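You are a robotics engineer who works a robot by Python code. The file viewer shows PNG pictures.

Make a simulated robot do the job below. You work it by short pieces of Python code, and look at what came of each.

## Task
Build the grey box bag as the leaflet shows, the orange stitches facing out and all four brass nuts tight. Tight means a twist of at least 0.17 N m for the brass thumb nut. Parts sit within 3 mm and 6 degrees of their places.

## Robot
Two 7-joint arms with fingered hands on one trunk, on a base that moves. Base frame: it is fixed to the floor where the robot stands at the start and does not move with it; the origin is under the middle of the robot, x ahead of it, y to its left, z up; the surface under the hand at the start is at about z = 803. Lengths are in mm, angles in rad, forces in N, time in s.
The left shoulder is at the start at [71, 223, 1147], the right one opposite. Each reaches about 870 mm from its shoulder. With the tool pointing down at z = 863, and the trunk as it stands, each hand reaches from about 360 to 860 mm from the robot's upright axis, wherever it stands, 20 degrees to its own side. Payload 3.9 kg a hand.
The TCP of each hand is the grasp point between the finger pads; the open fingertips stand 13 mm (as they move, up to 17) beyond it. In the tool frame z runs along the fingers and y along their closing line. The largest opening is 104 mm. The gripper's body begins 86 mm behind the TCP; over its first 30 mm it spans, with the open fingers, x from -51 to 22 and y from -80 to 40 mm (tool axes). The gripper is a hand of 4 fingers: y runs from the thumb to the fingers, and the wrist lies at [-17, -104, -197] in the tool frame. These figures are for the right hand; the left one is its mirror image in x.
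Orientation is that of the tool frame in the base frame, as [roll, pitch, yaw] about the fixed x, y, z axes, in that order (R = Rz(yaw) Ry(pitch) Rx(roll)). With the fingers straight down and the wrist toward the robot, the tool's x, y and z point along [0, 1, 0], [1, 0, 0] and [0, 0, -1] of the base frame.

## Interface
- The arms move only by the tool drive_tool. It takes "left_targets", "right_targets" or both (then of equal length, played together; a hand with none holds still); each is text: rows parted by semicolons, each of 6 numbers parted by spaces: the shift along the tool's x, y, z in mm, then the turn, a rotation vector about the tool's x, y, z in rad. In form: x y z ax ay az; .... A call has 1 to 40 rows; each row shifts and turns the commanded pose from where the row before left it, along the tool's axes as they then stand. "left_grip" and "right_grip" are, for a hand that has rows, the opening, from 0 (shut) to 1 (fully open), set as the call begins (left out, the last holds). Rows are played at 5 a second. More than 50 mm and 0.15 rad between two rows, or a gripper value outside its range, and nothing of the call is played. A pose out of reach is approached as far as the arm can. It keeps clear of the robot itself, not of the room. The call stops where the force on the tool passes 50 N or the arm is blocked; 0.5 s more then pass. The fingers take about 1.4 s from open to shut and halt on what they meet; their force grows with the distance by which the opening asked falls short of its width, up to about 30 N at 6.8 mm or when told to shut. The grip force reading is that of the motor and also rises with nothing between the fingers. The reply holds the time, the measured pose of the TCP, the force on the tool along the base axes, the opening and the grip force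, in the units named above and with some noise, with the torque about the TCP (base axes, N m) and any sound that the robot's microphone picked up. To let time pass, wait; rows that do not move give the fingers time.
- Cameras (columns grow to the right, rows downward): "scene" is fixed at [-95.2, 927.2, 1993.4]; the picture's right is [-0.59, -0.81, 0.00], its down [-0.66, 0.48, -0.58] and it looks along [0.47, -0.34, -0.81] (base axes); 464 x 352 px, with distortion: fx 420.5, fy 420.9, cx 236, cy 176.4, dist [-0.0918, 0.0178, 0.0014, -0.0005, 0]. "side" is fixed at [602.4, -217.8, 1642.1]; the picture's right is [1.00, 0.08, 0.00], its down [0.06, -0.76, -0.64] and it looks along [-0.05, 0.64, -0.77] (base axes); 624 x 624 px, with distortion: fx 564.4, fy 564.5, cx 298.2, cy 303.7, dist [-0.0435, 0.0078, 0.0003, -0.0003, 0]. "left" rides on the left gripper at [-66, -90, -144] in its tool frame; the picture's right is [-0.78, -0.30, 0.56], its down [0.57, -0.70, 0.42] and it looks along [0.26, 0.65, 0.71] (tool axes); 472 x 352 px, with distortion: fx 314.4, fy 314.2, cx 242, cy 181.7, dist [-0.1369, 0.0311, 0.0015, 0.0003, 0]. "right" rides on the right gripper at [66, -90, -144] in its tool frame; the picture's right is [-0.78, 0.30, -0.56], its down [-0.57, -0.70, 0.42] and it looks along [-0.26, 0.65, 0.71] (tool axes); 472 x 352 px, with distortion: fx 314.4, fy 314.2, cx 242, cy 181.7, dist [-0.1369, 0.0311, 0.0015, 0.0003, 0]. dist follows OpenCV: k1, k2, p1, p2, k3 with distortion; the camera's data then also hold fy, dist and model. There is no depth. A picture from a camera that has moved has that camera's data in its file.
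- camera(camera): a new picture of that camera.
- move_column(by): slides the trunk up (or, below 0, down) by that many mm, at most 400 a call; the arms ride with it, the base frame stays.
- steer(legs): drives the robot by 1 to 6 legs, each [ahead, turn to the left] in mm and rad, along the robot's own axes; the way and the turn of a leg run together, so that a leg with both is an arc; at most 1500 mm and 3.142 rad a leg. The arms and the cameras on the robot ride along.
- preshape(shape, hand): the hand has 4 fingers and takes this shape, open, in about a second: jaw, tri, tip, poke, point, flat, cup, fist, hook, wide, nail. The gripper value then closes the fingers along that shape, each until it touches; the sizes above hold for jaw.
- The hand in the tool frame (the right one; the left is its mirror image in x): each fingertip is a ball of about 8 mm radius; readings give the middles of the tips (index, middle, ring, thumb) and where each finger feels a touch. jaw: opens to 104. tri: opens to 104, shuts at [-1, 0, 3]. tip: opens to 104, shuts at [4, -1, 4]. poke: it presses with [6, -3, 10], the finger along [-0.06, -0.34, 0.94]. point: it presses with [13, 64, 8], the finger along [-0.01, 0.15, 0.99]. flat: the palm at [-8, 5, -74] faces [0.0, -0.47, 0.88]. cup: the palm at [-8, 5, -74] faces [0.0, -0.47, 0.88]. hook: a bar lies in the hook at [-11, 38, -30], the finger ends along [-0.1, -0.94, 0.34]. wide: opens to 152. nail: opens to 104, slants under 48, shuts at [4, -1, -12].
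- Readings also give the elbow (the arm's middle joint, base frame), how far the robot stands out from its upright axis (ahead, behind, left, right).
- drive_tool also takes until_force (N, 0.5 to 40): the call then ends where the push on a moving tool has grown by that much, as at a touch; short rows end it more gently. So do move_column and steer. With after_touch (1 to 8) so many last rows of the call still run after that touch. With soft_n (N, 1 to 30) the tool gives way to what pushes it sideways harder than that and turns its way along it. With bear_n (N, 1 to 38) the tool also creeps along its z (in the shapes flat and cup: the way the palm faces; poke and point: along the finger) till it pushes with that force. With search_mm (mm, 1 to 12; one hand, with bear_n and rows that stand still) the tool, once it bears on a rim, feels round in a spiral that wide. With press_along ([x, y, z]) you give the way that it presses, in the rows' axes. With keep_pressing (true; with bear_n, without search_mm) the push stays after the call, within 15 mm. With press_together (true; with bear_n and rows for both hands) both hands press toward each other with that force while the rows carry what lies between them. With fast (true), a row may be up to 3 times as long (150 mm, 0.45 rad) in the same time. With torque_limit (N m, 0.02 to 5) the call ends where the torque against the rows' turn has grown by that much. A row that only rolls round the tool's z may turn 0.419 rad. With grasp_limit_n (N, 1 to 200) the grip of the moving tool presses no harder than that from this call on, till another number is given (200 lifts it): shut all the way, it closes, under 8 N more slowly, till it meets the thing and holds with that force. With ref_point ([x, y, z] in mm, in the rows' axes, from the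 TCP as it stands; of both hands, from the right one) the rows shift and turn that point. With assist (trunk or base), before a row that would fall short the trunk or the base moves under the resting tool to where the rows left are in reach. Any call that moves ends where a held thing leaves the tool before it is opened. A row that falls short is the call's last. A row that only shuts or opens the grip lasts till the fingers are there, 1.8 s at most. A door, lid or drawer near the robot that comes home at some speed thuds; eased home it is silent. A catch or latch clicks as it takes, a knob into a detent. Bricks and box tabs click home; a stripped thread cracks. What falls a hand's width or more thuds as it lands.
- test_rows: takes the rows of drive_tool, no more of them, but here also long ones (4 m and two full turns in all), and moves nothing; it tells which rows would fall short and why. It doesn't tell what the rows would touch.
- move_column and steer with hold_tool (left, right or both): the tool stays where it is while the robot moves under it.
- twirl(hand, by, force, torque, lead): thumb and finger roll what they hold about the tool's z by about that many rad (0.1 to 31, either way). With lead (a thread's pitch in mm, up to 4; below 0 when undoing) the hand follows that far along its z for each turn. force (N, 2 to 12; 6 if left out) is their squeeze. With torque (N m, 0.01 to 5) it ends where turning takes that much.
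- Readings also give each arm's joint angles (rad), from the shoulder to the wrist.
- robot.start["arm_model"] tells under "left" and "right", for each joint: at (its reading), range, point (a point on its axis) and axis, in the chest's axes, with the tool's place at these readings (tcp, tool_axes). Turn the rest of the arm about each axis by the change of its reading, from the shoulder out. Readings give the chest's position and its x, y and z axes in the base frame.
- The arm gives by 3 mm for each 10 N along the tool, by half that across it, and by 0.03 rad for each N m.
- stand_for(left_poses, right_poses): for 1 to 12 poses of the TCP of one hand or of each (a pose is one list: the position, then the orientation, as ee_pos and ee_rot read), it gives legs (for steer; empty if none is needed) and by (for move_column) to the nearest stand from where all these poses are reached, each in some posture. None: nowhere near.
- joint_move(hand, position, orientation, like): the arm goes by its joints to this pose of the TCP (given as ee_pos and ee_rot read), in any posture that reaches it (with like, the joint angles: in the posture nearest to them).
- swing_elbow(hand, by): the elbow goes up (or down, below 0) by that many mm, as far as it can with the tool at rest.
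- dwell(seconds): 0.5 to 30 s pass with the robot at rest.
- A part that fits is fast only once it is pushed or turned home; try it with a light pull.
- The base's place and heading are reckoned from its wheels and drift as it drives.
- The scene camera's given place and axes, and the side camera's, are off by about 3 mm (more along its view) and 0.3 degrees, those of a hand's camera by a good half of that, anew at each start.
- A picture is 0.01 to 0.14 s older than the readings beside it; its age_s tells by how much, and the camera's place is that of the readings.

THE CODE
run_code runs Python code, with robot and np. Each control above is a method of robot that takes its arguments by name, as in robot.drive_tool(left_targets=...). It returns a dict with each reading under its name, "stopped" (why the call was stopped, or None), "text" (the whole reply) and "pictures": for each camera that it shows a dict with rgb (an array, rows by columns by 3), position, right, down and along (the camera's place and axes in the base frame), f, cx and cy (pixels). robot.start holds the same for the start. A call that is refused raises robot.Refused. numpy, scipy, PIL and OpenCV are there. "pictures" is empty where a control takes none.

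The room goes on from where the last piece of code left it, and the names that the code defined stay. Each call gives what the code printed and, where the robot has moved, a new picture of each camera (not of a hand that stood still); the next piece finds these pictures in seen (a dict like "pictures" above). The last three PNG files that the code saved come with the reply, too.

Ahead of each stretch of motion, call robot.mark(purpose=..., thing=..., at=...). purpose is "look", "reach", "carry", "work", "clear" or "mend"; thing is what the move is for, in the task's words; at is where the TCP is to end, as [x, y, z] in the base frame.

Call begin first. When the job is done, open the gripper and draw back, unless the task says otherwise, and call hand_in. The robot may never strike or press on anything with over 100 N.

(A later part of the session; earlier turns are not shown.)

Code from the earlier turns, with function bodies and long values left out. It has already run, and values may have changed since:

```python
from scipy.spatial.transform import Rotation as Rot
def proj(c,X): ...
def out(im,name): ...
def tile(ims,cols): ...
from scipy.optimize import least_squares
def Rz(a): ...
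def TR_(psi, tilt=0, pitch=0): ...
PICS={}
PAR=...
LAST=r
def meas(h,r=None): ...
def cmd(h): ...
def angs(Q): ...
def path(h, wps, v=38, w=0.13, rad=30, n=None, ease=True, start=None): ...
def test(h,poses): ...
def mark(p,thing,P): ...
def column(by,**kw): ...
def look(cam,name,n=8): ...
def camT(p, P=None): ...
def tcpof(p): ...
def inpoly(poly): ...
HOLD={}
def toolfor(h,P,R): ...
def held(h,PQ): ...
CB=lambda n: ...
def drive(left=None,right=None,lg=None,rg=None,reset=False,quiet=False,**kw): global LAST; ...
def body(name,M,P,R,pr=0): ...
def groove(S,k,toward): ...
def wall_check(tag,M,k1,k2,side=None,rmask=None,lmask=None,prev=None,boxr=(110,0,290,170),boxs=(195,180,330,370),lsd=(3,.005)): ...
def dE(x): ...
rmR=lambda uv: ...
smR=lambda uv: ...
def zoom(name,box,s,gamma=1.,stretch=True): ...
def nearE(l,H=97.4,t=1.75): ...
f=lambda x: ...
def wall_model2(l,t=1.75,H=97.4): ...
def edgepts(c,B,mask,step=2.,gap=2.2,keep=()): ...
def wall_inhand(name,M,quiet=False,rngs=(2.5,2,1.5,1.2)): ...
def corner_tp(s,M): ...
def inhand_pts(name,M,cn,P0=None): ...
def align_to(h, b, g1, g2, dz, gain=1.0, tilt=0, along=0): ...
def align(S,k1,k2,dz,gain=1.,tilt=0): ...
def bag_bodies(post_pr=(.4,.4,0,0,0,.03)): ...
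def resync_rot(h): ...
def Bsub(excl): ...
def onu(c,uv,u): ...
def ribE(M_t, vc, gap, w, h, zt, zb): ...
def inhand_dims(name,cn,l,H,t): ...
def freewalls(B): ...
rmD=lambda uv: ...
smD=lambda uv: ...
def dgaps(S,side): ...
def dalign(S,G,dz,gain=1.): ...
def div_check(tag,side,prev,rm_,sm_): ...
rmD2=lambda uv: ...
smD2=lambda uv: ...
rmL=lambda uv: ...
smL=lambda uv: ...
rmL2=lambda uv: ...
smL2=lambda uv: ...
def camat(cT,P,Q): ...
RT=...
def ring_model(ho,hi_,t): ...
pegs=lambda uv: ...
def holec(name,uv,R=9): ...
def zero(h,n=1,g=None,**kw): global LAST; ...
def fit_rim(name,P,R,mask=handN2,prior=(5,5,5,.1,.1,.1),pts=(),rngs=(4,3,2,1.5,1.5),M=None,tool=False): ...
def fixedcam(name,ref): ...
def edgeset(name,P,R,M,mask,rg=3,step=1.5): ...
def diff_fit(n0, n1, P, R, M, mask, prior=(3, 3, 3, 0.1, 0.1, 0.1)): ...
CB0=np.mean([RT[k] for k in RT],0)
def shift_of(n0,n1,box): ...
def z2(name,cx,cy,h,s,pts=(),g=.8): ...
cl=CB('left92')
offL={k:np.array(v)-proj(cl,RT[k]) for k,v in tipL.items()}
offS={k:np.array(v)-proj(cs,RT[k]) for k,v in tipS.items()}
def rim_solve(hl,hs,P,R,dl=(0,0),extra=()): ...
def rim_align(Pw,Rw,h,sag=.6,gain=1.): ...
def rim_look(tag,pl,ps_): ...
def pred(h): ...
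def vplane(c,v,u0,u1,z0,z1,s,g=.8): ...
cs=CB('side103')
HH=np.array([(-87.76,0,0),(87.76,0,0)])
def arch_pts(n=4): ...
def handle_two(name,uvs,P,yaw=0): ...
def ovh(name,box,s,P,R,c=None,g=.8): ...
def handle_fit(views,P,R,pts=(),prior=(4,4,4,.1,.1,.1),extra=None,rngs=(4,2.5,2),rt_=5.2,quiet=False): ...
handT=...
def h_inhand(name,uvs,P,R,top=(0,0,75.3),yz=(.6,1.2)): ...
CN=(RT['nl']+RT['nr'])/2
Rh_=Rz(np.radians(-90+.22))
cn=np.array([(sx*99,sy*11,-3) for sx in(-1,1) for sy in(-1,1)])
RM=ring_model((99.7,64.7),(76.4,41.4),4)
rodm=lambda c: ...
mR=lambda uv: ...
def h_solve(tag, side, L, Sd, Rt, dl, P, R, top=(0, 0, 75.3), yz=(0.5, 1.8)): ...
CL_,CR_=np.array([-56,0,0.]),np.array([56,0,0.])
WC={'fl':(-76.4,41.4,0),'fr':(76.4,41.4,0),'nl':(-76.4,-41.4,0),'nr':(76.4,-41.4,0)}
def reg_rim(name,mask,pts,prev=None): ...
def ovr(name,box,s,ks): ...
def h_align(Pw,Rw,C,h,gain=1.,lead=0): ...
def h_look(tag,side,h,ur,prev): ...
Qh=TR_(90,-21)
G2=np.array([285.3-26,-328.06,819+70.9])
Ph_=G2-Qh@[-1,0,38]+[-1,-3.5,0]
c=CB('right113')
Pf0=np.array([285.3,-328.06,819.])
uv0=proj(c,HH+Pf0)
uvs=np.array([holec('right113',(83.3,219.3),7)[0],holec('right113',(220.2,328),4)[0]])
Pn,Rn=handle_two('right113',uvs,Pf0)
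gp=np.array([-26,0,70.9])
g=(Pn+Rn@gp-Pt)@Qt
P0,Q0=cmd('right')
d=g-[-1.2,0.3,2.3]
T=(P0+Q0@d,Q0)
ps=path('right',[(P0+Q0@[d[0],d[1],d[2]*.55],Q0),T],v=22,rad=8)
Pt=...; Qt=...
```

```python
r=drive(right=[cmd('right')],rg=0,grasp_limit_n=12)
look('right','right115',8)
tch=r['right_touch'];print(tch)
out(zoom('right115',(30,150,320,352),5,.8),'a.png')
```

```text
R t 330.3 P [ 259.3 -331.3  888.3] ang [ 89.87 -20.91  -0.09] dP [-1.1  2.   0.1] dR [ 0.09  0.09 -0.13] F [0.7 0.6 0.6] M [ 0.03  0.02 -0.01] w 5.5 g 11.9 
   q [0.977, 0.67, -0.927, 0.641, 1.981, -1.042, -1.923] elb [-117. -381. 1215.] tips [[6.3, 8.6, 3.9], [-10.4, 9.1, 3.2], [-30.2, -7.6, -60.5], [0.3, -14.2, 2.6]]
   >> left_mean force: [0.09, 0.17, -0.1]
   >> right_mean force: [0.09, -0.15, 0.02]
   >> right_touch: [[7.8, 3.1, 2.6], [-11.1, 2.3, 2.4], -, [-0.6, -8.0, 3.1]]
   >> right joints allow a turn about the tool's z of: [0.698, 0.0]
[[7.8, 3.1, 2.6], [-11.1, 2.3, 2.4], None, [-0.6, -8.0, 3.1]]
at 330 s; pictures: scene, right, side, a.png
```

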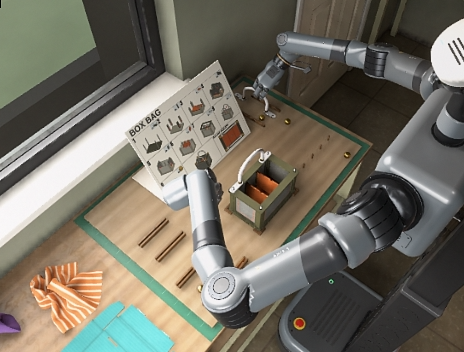

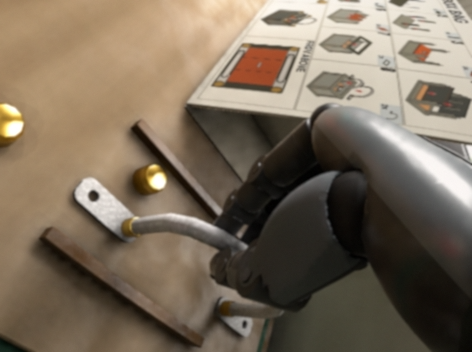

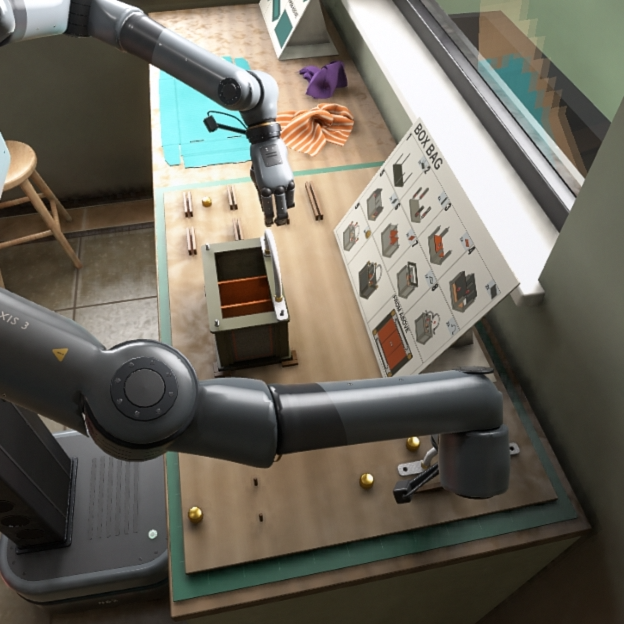

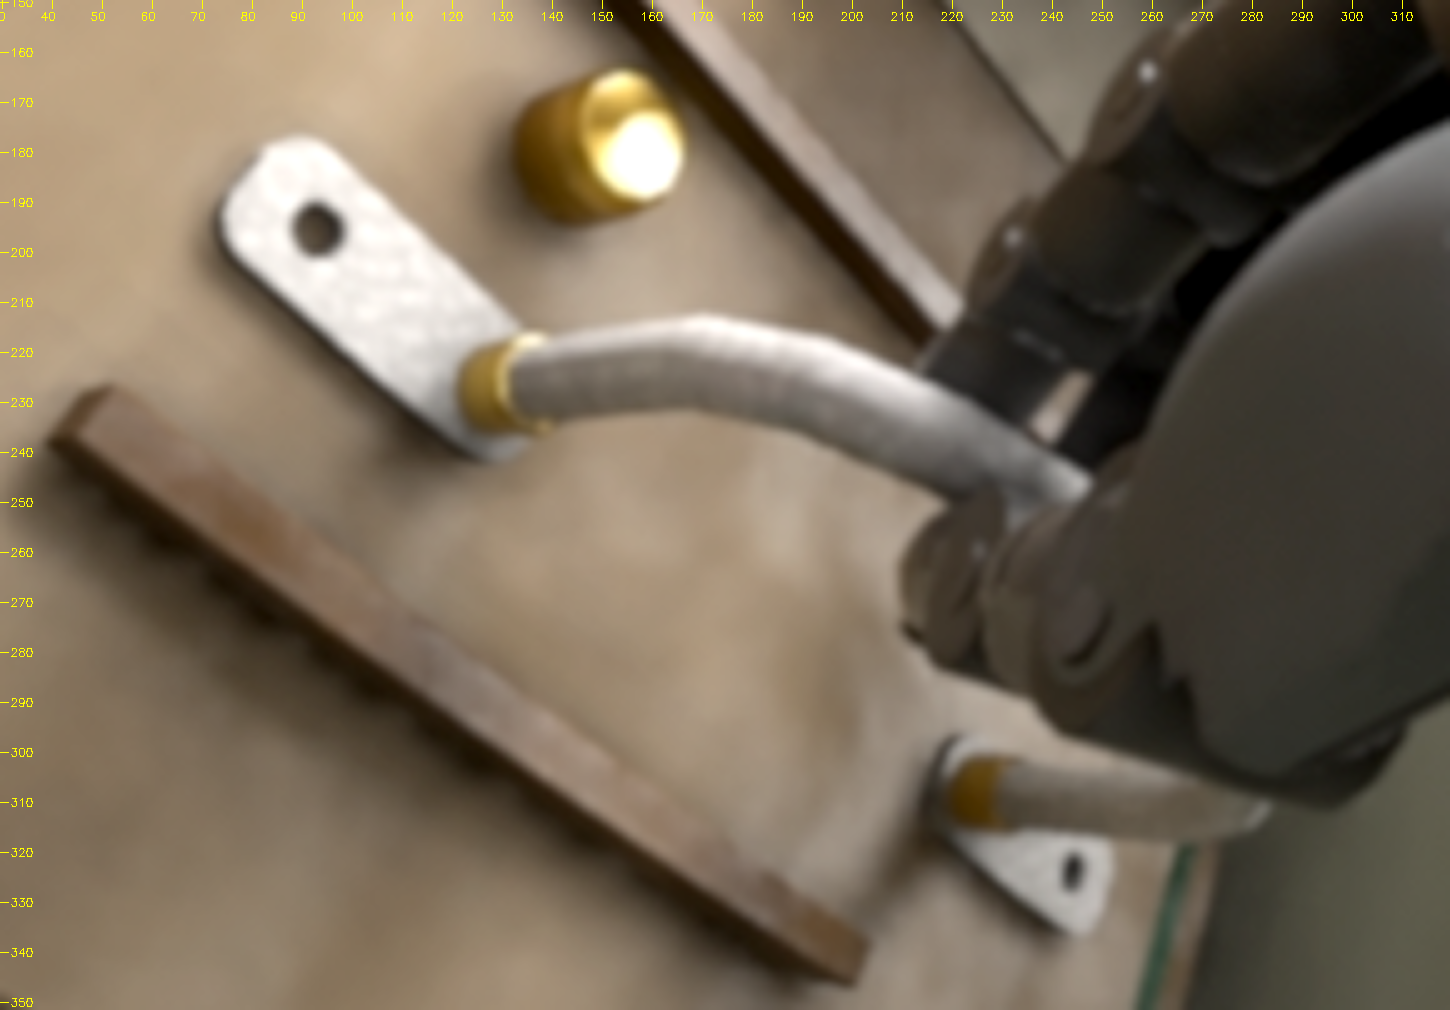

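```python
mark('carry','second handle',np.array([-53,26,1012.]))
r=column(112)
for cam in('right','side','left'):look(cam,cam+'116',8)
def h_inhand2(name,uvs,cols,P,R,top,yz):
    c=camT(PICS[name]);pts=[(X,np.array(u),w) for X,u,w in zip([HH[0],HH[1],CL_+[0,0,5],CR_+[0,0,5]],list(uvs)+list(cols),(4,4,.7,.7))]
    pose=lambda x:(P+x[:3],Rot.from_rotvec(x[3:]).as_matrix()@R)
    def f(x):
        p,r_=pose(x);return np.concatenate([(proj(c,r_@X+p)-u)*w for X,u,w in pts]+[((p+r_@top)[1:]-yz)/[.4,1.],x/[4,4,4,.08,.04,.08]])
    s=least_squares(f,np.zeros(6),x_scale=[1,1,1,.01,.01,.01]);p,r_=pose(s.x);print('res',s.fun[:10].round(1),'grip in tool',p+r_@top,'change',np.degrees(s.x[3:]));return p,r_
Pt,Qt=tcpof(PICS['right114']);uvs=[holec('right116',(93.3,195.3),8)[0],holec('right116',(244.3,324),5)[0]];print(uvs)
HOLD['right']=h_inhand2('right116',uvs,[(131,226.5),(229,308.5)],(Pn-Pt)@Qt,Qt.T@Rn,gp,np.array([-2.65,2.5]))
out(ovh('right116',(30,150,320,352),5,*HOLD['right'],c=camT(PICS['right116'])),'a.png')
T=toolfor('right',CN+[0,0,3.5+12],Rh_);T=(T[0]+[-2,-3.3,1.5],T[1]);print(T[0],angs(T[1]))
P0,Q0=cmd('right')
ps=path('right',[(np.array([130,-300,1040.]),TR_(75,-21)),(np.array([-35,-120,1045.]),TR_(20,-21)),(T[0]+[0,-35,12],Rz(np.radians(5))@T[1]),T],v=36,w=.11,rad=[70,60,20,0]);print(len(ps));test('right',ps)
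for pq in ps:
    P,R=held('right',pq);C=cn@R.T+P;print(pq[0].round(),angs(pq[1]).round(),'low',C[:,2].min().round(),'ends',(HH@R.T+P)[:,:2].round().tolist())
```

```text
L t 332.5 P [  70.8  172.6 1032.3] ang [-79.88   0.    -0.21] dP [ 0.8  2.6 -2.7] dR [-0.2  -0.04  0.12] F [ 0.1 -0.2  0.4] M [ 0.01 -0.02  0.  ] w 22.8 g 0.1 
   q [0.552, 1.206, -0.874, 1.848, 1.719, -0.873, -0.904] elb [-225.  433. 1345.] tips [[-8.3, 18.5, 3.8], [11.2, 19.6, 3.8], [29.2, -7.2, -53.3], [0.1, -19.7, 2.8]]
R t 332.5 P [ 259.8 -332.3 1001.1] ang [ 89.99 -20.91  -0.09] dP [-0.7  1.   0.9] dR [ 0.09  0.09 -0.01] F [-0.3  0.2 -0.7] M [0.01 0.02 0.01] w 5.6 g 11.5 
   q [0.977, 0.672, -0.939, 0.641, 1.993, -1.04, -1.927] elb [-116. -383. 1329.] tips [[6.3, 8.6, 3.9], [-11.5, 8.0, 2.9], [-30.3, -4.8, -64.3], [0.3, -14.2, 2.6]]
   >> right_touch: [[7.6, 2.9, 3.3], [-11.8, 2.8, 3.3], -, [0.0, -7.2, 2.3]]
[array([ 92.56, 193.89]), array([242.82, 322.87])]
res [-0.   0.2  0.1  0.2  0.5 -1.2 -1.3 -1.1 -0.  -0.4] grip in tool [-0.18 -2.66  2.06] change [-2.11 -1.14  1.2 ]
[ -53.42   24.63 1034.37] [  0.52 -19.83   2.26]
19
every row is in reach
right fingertips at the last pose, as now bent (base frame): [[395.0, 438.0, 1028.0], [400.0, 422.0, 1035.0], [388.0, 424.0, 1105.0], [376.0, 426.0, 1032.0]]
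[ 248. -330. 1004.] [ 89. -21.  -0.] low 926.0 ends [[188.0, -328.0], [364.0, -333.0]]
[ 223. -324. 1012.] [ 86. -21.  -0.] low 934.0 ends [[163.0, -319.0], [338.0, -333.0]]
[ 190. -315. 1022.] [ 82. -21.  -0.] low 944.0 ends [[131.0, -306.0], [305.0, -332.0]]
[ 159. -305. 1030.] [ 78. -21.   0.] low 953.0 ends [[101.0, -292.0], [272.0, -330.0]]
[ 132. -291. 1036.] [ 73. -21.   0.] low 959.0 ends [[76.0, -273.0], [243.0, -326.0]]
[ 109. -275. 1040.] [ 67. -21.   0.] low 962.0 ends [[54.0, -252.0], [216.0, -320.0]]
[  89. -256. 1041.] [ 61. -21.  -0.] low 964.0 ends [[37.0, -227.0], [191.0, -312.0]]
[  71. -235. 1042.] [ 55. -21.  -0.] low 964.0 ends [[22.0, -201.0], [166.0, -302.0]]
[  52. -215. 1042.] [ 49. -21.   0.] low 965.0 ends [[8.0, -176.0], [140.0, -291.0]]
[  34. -195. 1043.] [ 43. -21.   0.] low 965.0 ends [[-6.0, -151.0], [112.0, -280.0]]
[  15. -175. 1043.] [ 37. -21.   0.] low 966.0 ends [[-20.0, -127.0], [84.0, -268.0]]
[  -4. -154. 1044.] [ 30. -21.   0.] low 966.0 ends [[-33.0, -103.0], [55.0, -255.0]]
[ -21. -132. 1045.] [ 24. -21.   0.] low 967.0 ends [[-45.0, -78.0], [27.0, -238.0]]
[ -34. -105. 1045.] [ 19. -21.   0.] low 968.0 ends [[-53.0, -49.0], [3.0, -215.0]]
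[ -43.  -74. 1046.] [ 14. -20.   1.] low 969.0 ends [[-58.0, -16.0], [-16.0, -186.0]]
[ -49.  -39. 1046.] [  9. -20.   2.] low 970.0 ends [[-60.0, 20.0], [-32.0, -153.0]]
[ -53.   -7. 1044.] [  5. -20.   2.] low 968.0 ends [[-61.0, 54.0], [-46.0, -121.0]]
[ -53.   14. 1038.] [  2. -20.   2.] low 962.0 ends [[-58.0, 75.0], [-53.0, -101.0]]
[ -53.   25. 1034.] [  1. -20.   2.] low 959.0 ends [[-56.0, 86.0], [-56.0, -90.0]]
at 332 s; pictures: scene, right, left, side, a.png
```

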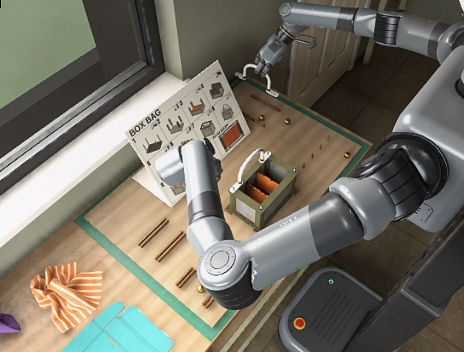

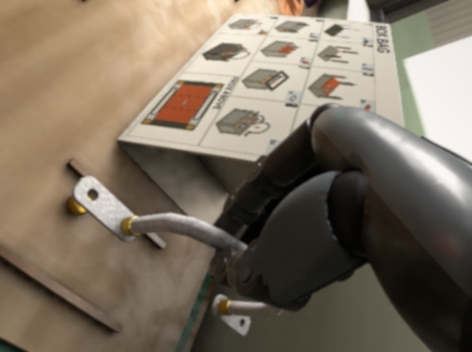

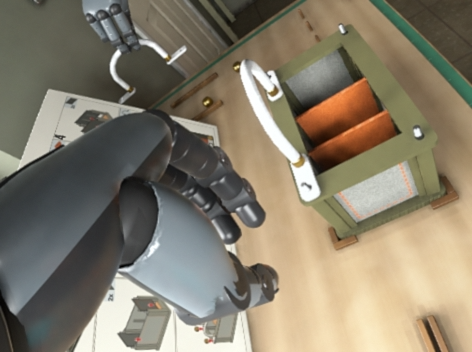

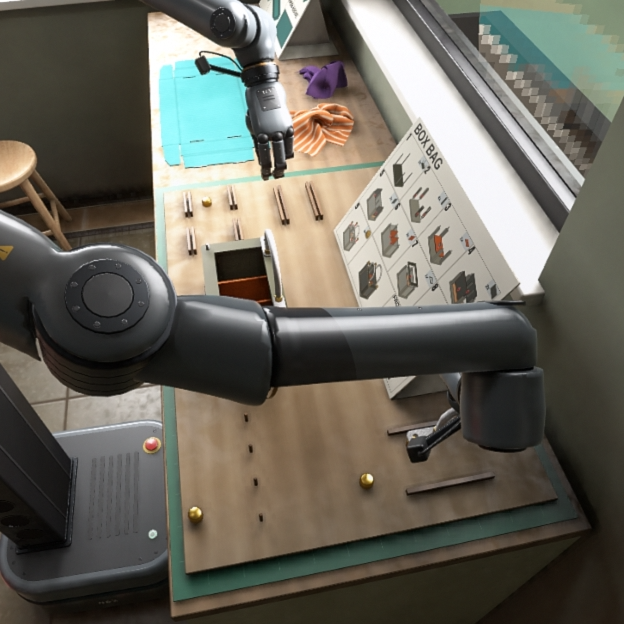

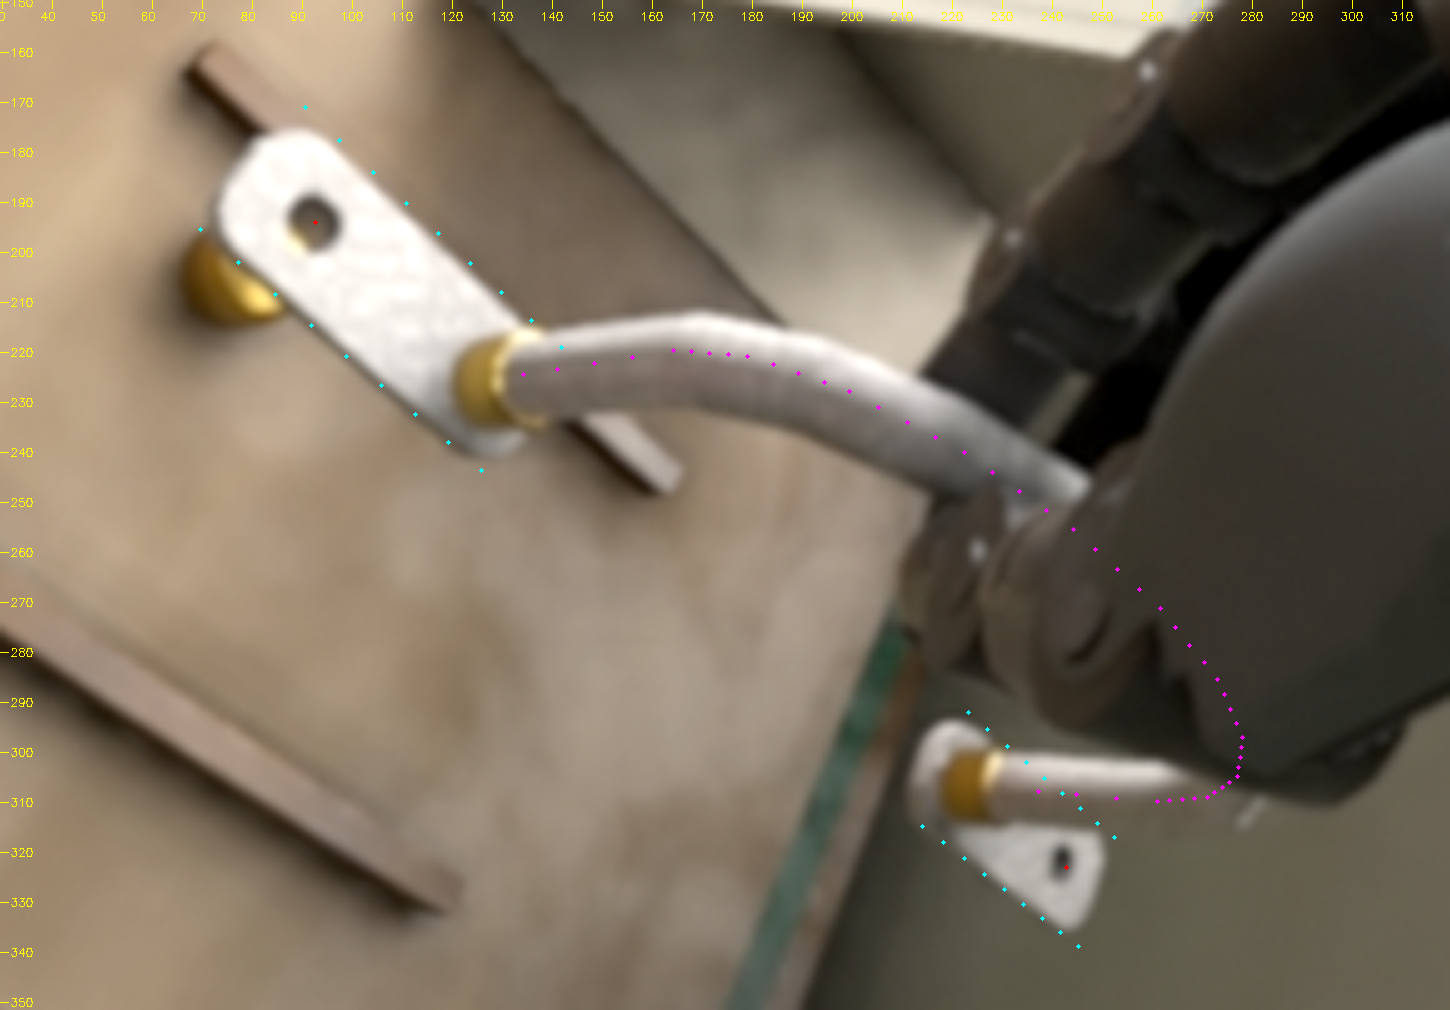

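```python
r=drive(right=ps)
for cam in('right','side','left'):look(cam,cam+'117',12)
out(zoom('right117',(0,100,400,352),4,.8),'a.png');out(tile([zoom('left117',(230,0,472,220),4,.7),zoom('side117',(170,200,310,350),5.9,.7)],2),'b.png')
```

```text
R t 336.8 P [ -51.3   26.8 1034.6] ang [  0.37 -19.72   1.97] dP [2.1 2.2 0.2] dR [ 0.11 -0.29 -0.15] F [ 0.7 -0.6  0.5] M [ 0.05 -0.01 -0.01] w 5.6 g 11.2 
   q [0.333, 0.047, -1.267, 1.716, -0.372, -1.866, 1.094] elb [-266. -240. 1159.] tips [[6.3, 8.6, 3.9], [-11.5, 8.0, 2.9], [-30.3, -4.8, -64.3], [0.3, -14.2, 2.6]]
   >> right_touch: [[7.2, 1.2, 2.7], [-11.2, 3.0, 2.8], -, [-0.6, -8.3, 3.4]]
   >> right joints allow a turn about the tool's z of: [0.175, -3.84]
at 337 s; pictures: scene, right, side, a.png, b.png
```

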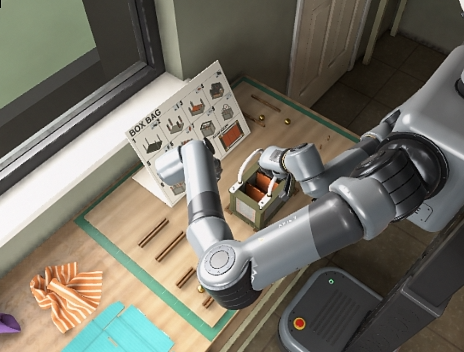

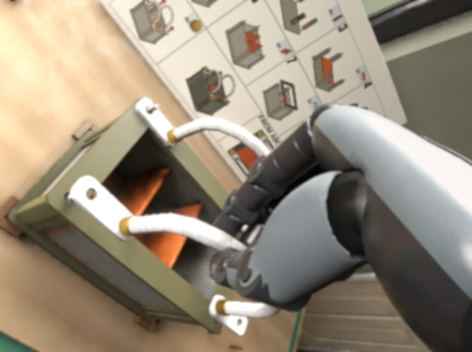

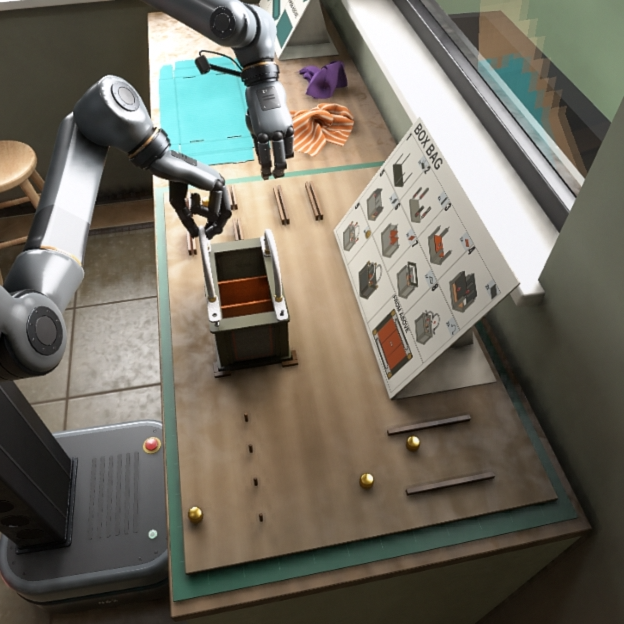

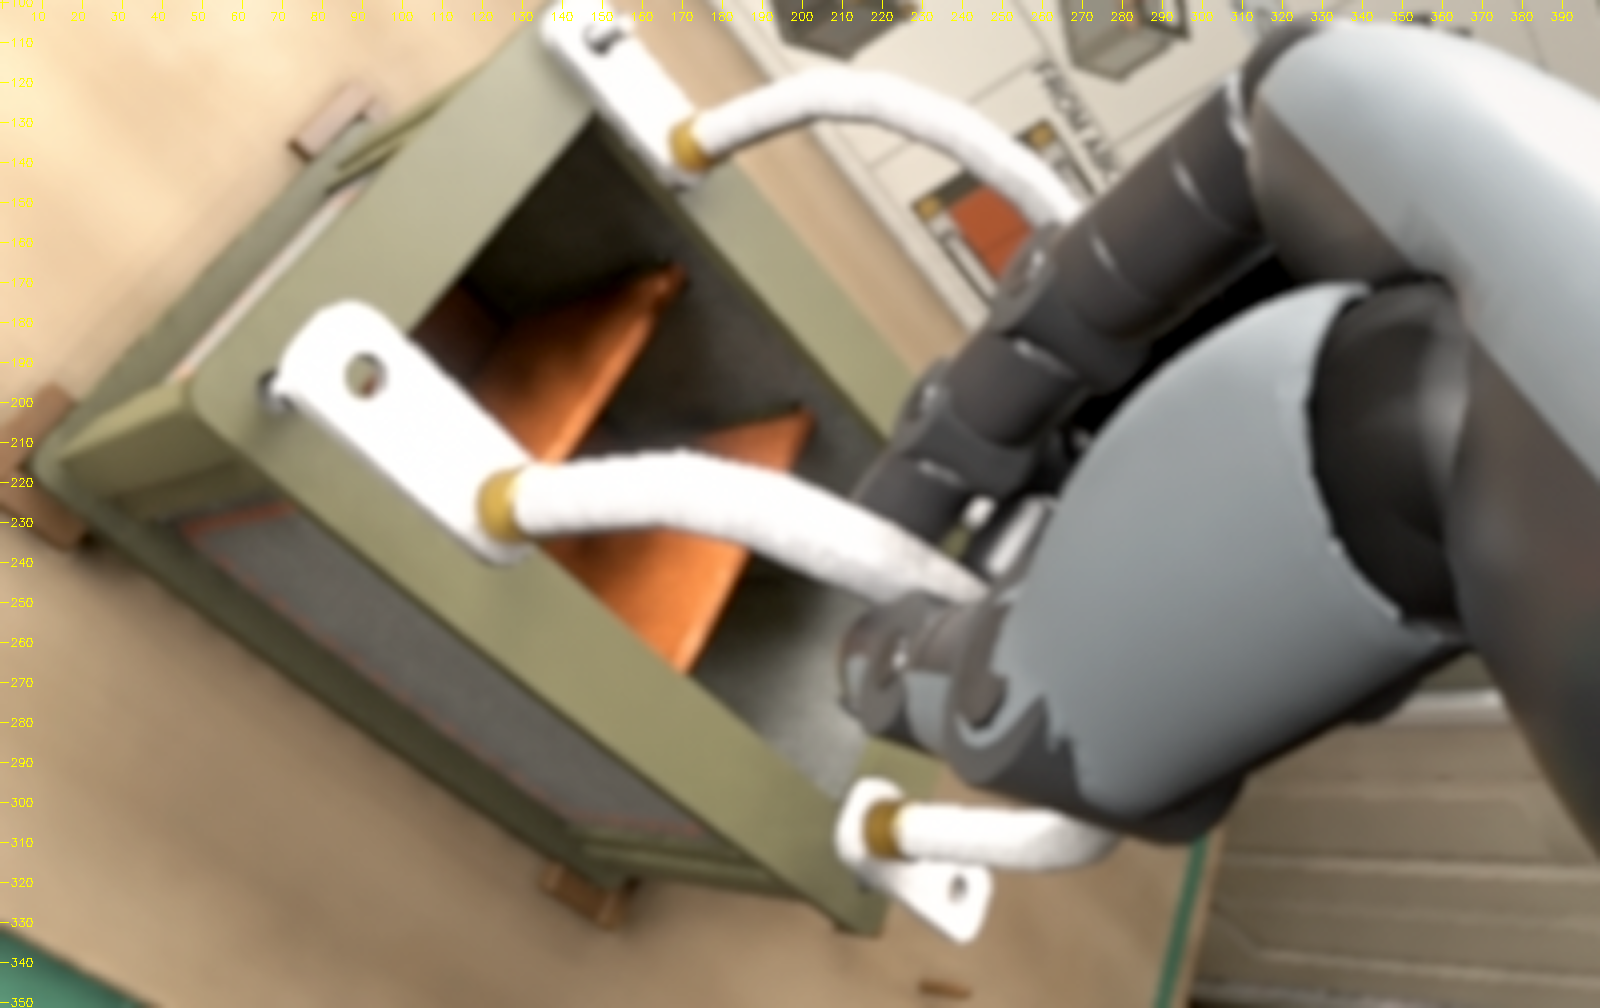

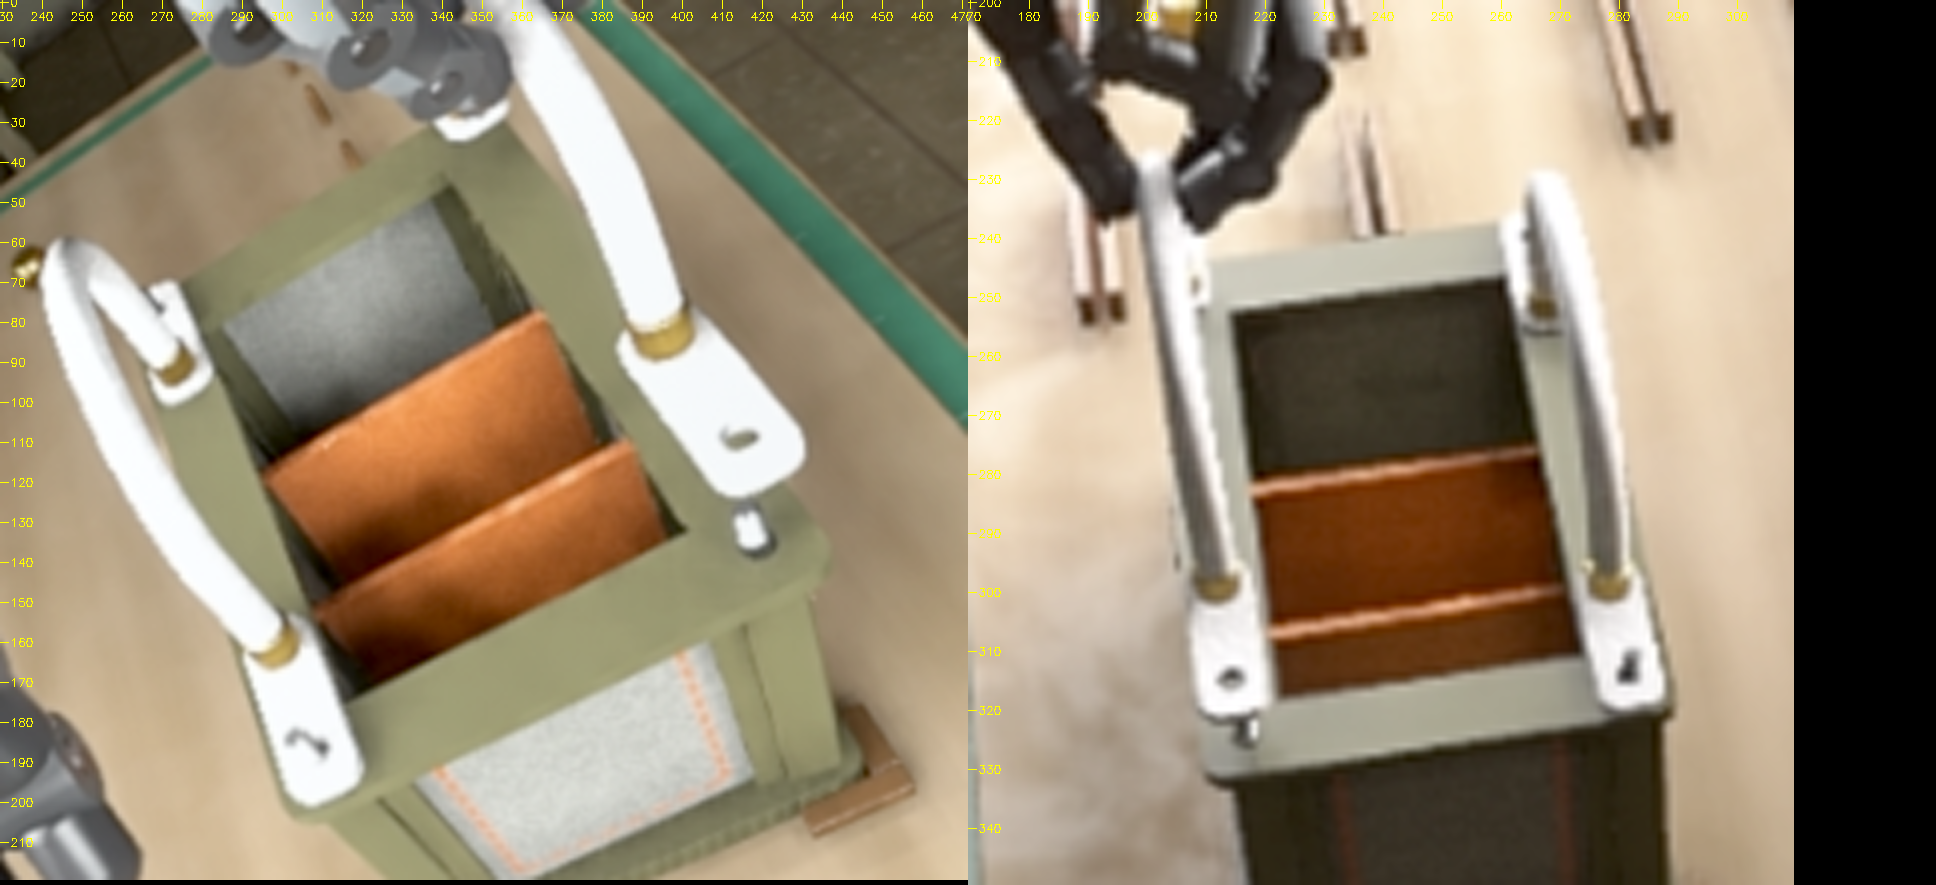

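```python
dl=np.mean([shift_of('left99','left117',b)[0] for b in((330,215,375,255),(425,170,462,212))],0);print(dl,shift_of('left104','left117',(405,124,440,150)),shift_of('left99','left104',(425,170,462,212)))
rimb=body('rim',RM,CB0+[0,0,-13.4],Rz(np.radians(-90+.22)),(0,)*6)
mR2=lambda uv:~inpoly([(60,190),(85,168),(135,205),(215,210),(250,330),(205,320),(205,255),(120,245)])(uv)&~inpoly([(128,100),(160,85),(185,130),(178,152),(160,150)])(uv)&(uv[:,0]<232)&~handT(uv)
PAR['n:right117']=np.zeros(6)
S=reg_rim('right117',mR2,[(WC['fl'],(147.3,128.5)),((-87.76,-52.77,0),(68,196.8)),((87.76,-52.77,0),(215.5,321.5))])
out(ovr('right117',(20,90,280,352),6,('nl','nr','fl')),'a.png')
out(tile([z2('left117',414,109,11,16),z2('left117',395,84,11,16),z2('right117',91,193,11,16),z2('right117',239,321,11,16),z2('side117',214,314,7,25),z2('side117',211,298,7,25),z2('right117',68,197,11,16),z2('right117',215,321,11,16)],4),'b.png')
```

```text
[-0.21 -0.19] (array([-0.32, -0.34], dtype=float32), 0.9328857643218191) (array([0.06, 0.01], dtype=float32), 0.988860019782899)
regpts [ 1.95 -2.18 -1.55 -0.06 -0.1   0.52] [ 0.31 -0.57 -0.49  1.28  0.31 -1.19]
   right117 [ 1.13 -3.46 -1.69  0.06 -0.2   0.83] med 0.48 [('rim', 379, 0.48)]
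at 337 s; pictures: a.png, b.png
```

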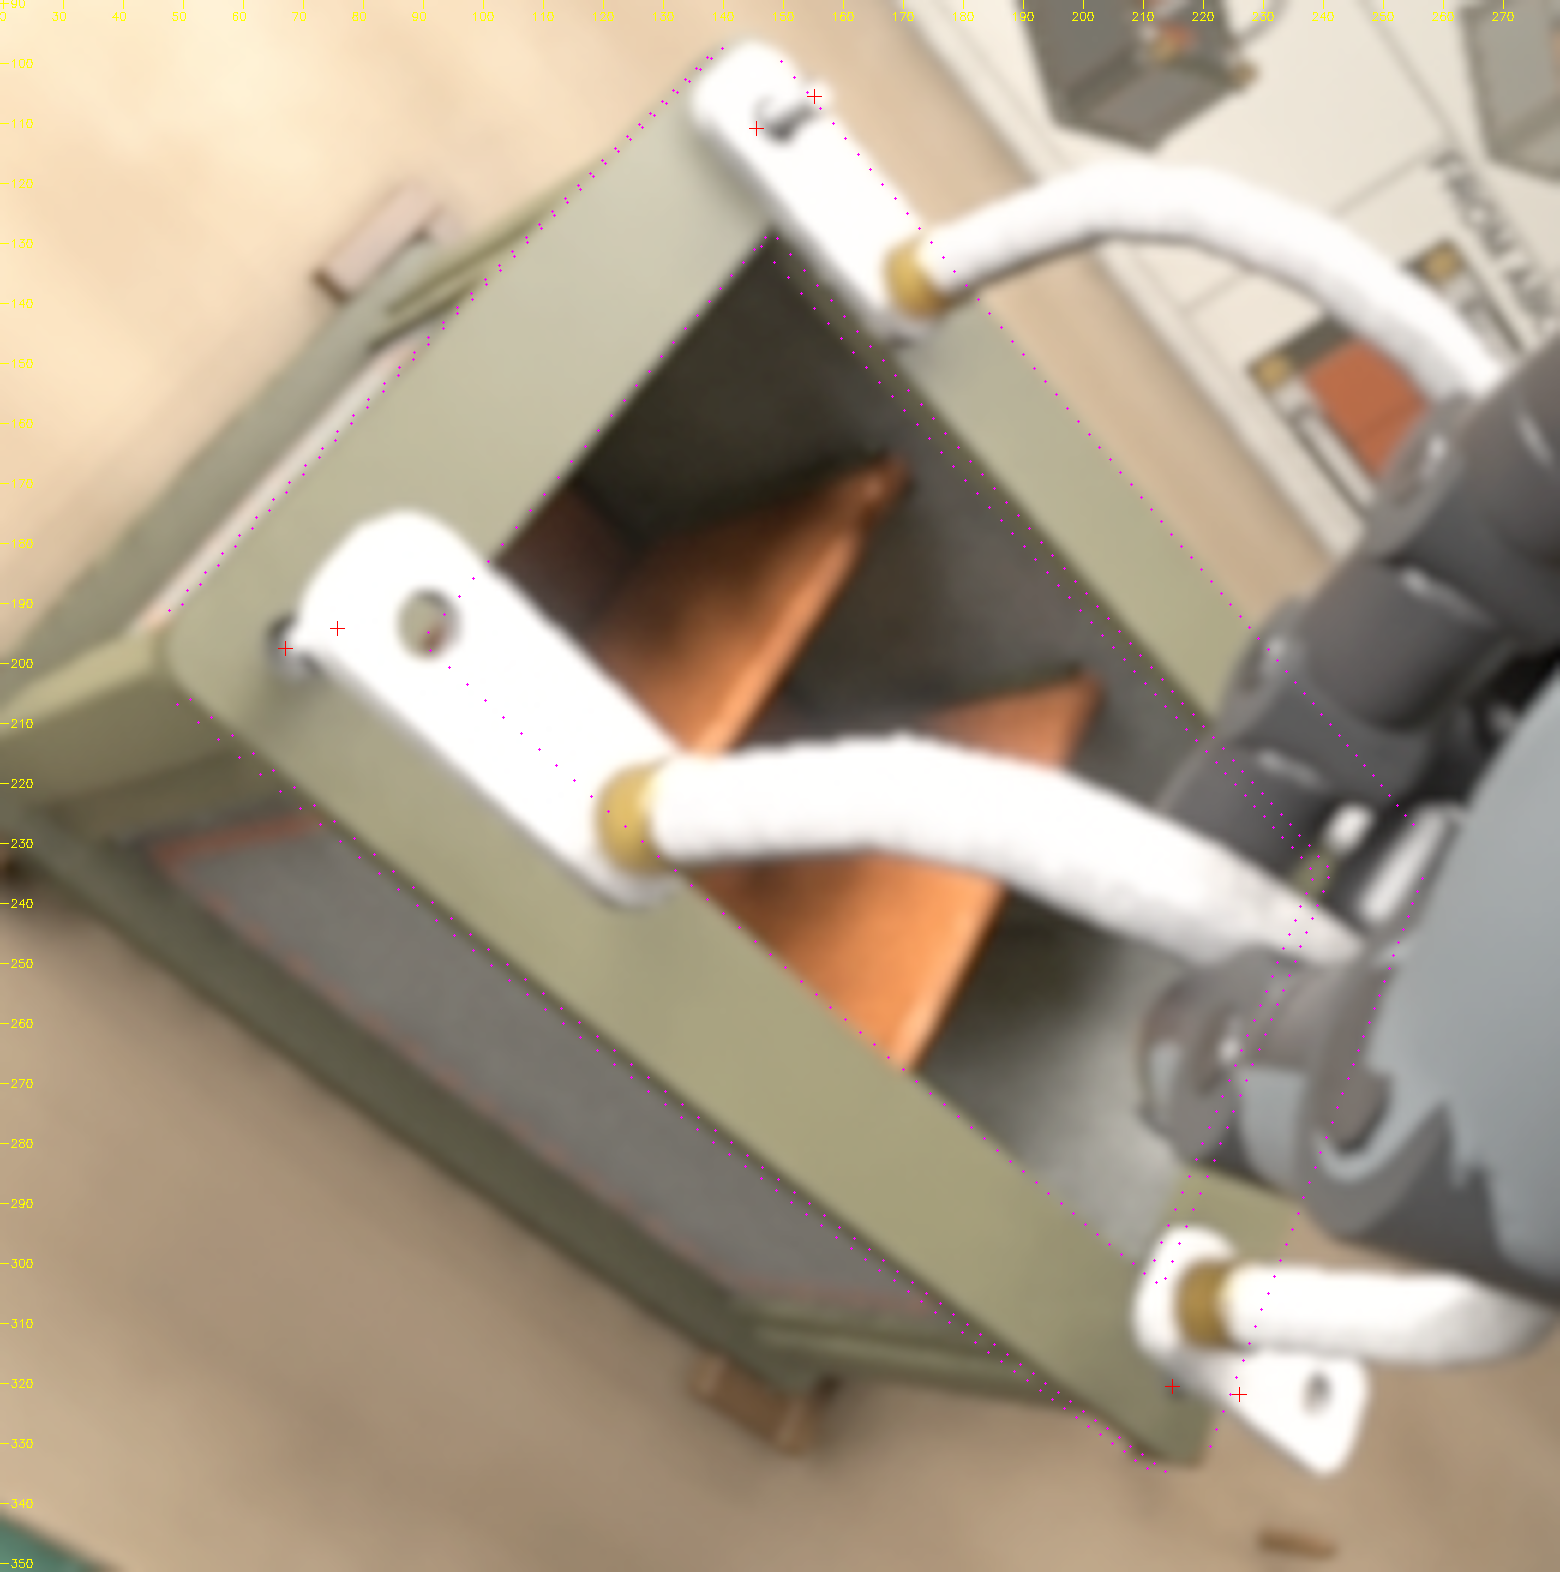

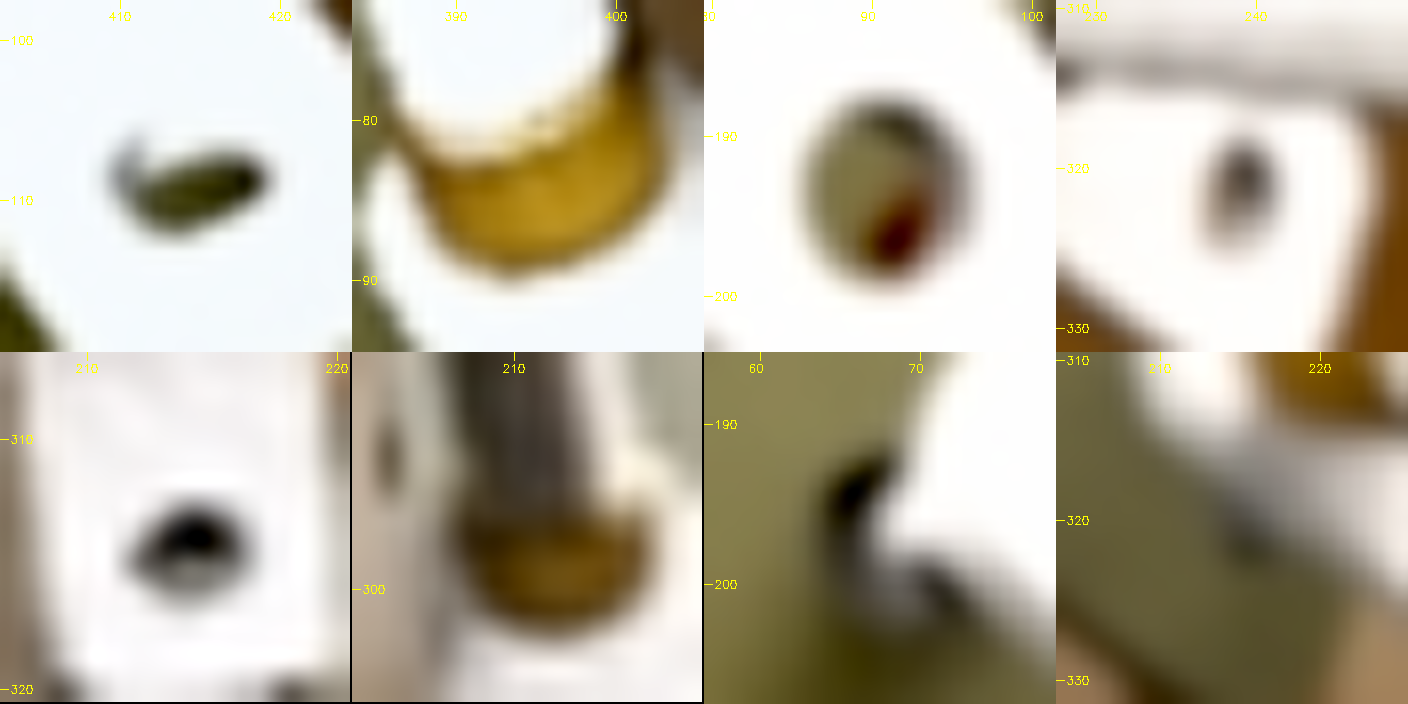

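```python
S=reg_rim('right117',mR2,[(WC['fl'],(147.3,128.5)),((-87.76,-52.77,0),(68.4,197.2)),((87.76,-52.77,0),(216.3,319.8))])
Pw,Rw=held('right',meas('right'))
dl=np.array([-0.27,-0.28])
Pw,Rw=h_solve('117','n',[(HH[0],(414.2,108.4),3),(CL_,(395.4,83.6),1)],[(HH[1],(214.15,314.5),4),(CR_,(211.6,299.3),1)],[(HH[0],(91,193.4),2),(HH[1],(239.0,321.6),2)],dl,Pw,Rw,top=gp,yz=(-2.65,2.5))
out(tile([ovh('left117',(330,0,450,140),6,Pw,Rw,cl),ovh('side117',(185,215,240,325),7.7,Pw,Rw,cs)],2),'b.png')
```

```text
regpts [ 1.36 -1.75 -0.63  0.03 -0.08  0.28] [ 0.28 -0.61 -0.17  0.93 -0.07 -0.63]
   right117 [ 1.04 -2.81 -0.64  0.16 -0.11  0.49] med 0.53 [('rim', 430, 0.53)]
res [[-0.1, -0.2], [-0.2, 0.9], [0.6, 0.2], [0.9, -0.4], [-0.7, -0.6], [0.1, 1.6]] top in tool [-1.06 -2.66 -0.83]
   nl hole underside - rod tip [-2.42 -0.99 19.48]
   nr hole underside - rod tip [-0.64 -0.81 11.96]
  rot [2.44 1.64 0.62]
at 337 s; pictures: b.png
```

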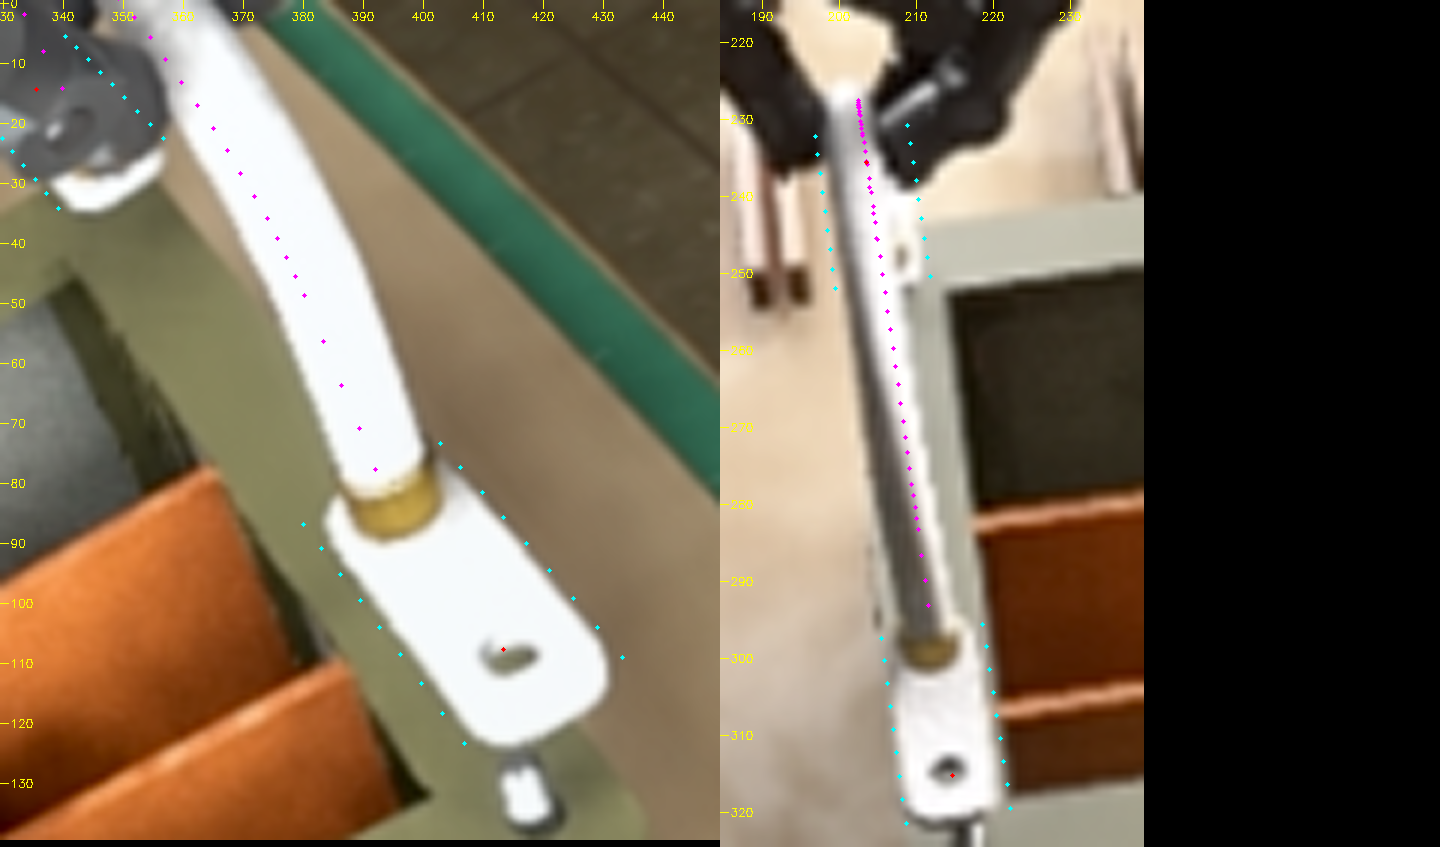

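```python
print(LAST['time'],cmd('right')[0])
def h_solve(tag,side,L,Sd,Rt,dl,P,R,top=(0,0,75.3),yz=(.5,1.8),arch=(),sd=(3,2.)):
    kl,kr=(side+'l',side+'r');cr=CB('right'+tag);Pt,Qt=tcpof(PICS['right'+tag])
    mix=lambda o,X:(o[kl]*(87.76-X[0])+o[kr]*(87.76+X[0]))/175.52
    pts=[(cl,X,np.array(uv)-mix(offL,X)-dl,w) for X,uv,w in L]+[(cs,X,np.array(uv)-mix(offS,X),w) for X,uv,w in Sd]+[(cr,X,np.array(uv),w) for X,uv,w in Rt]
    A=arch_pts(12);A=A[A[:,0]>-30]
    pose=lambda x:(P+x[:3],Rot.from_rotvec(x[3:]).as_matrix()@R)
    def f(x):
        p,r_=pose(x);u=proj(cs,A@r_.T+p);o=np.argsort(u[:,1])
        return np.concatenate([(proj(c,r_@np.array(X,float)+p)-uv)*w for c,X,uv,w in pts]+[[(np.interp(y,u[o,1],u[o,0])-x_)*2 for x_,y in arch],(((p+r_@top-Pt)@Qt)[1:]-yz)/np.array(sd),x/[20,20,20,.3,.3,.3]])
    s=least_squares(f,np.zeros(6),x_scale=[1,1,1,.01,.01,.01]);P,R=pose(s.x)
    print('res',[(proj(c,R@np.array(X,float)+P)-uv).round(1).tolist() for c,X,uv,w in pts],'top in tool',(P+R@top-Pt)@Qt)
    for k,X in((kl,HH[0]),(kr,HH[1])):print('  ',k,'hole underside - rod tip',P+R@(X+[0,0,-3.3])-RT[k])
    print('  rot',np.degrees(Rot.from_matrix(R@Rh_.T).as_rotvec()));return P,R
Pw,Rw=h_solve('117','n',[(HH[0],(414.2,108.4),3),(CL_,(395.4,83.6),1)],[(HH[1],(214.15,314.5),4),(CR_,(211.6,299.3),1)],[(HH[0],(91,193.4),2),(HH[1],(239.0,321.6),1)],dl,Pw,Rw,top=gp,yz=(-2.65,2.5),arch=[(201.4,232),(205.4,260),(208.7,280)])
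out(tile([ovh('left117',(330,0,450,140),6,Pw,Rw,cl),ovh('side117',(185,215,240,325),7.7,Pw,Rw,cs)],2),'b.png')
```

```text
336.8 [ -53.42   24.63 1034.37]
res [[-0.1, -0.2], [-0.2, 0.7], [0.2, 0.1], [0.6, -0.4], [-0.6, -0.3], [0.5, 2.3]] top in tool [-0.99 -4.94 -0.87]
   nl hole underside - rod tip [-2.34 -1.18 18.45]
   nr hole underside - rod tip [-1.11 -1.04 11.68]
  rot [ 2.21 -0.05  0.4 ]
at 337 s; pictures: b.png
```

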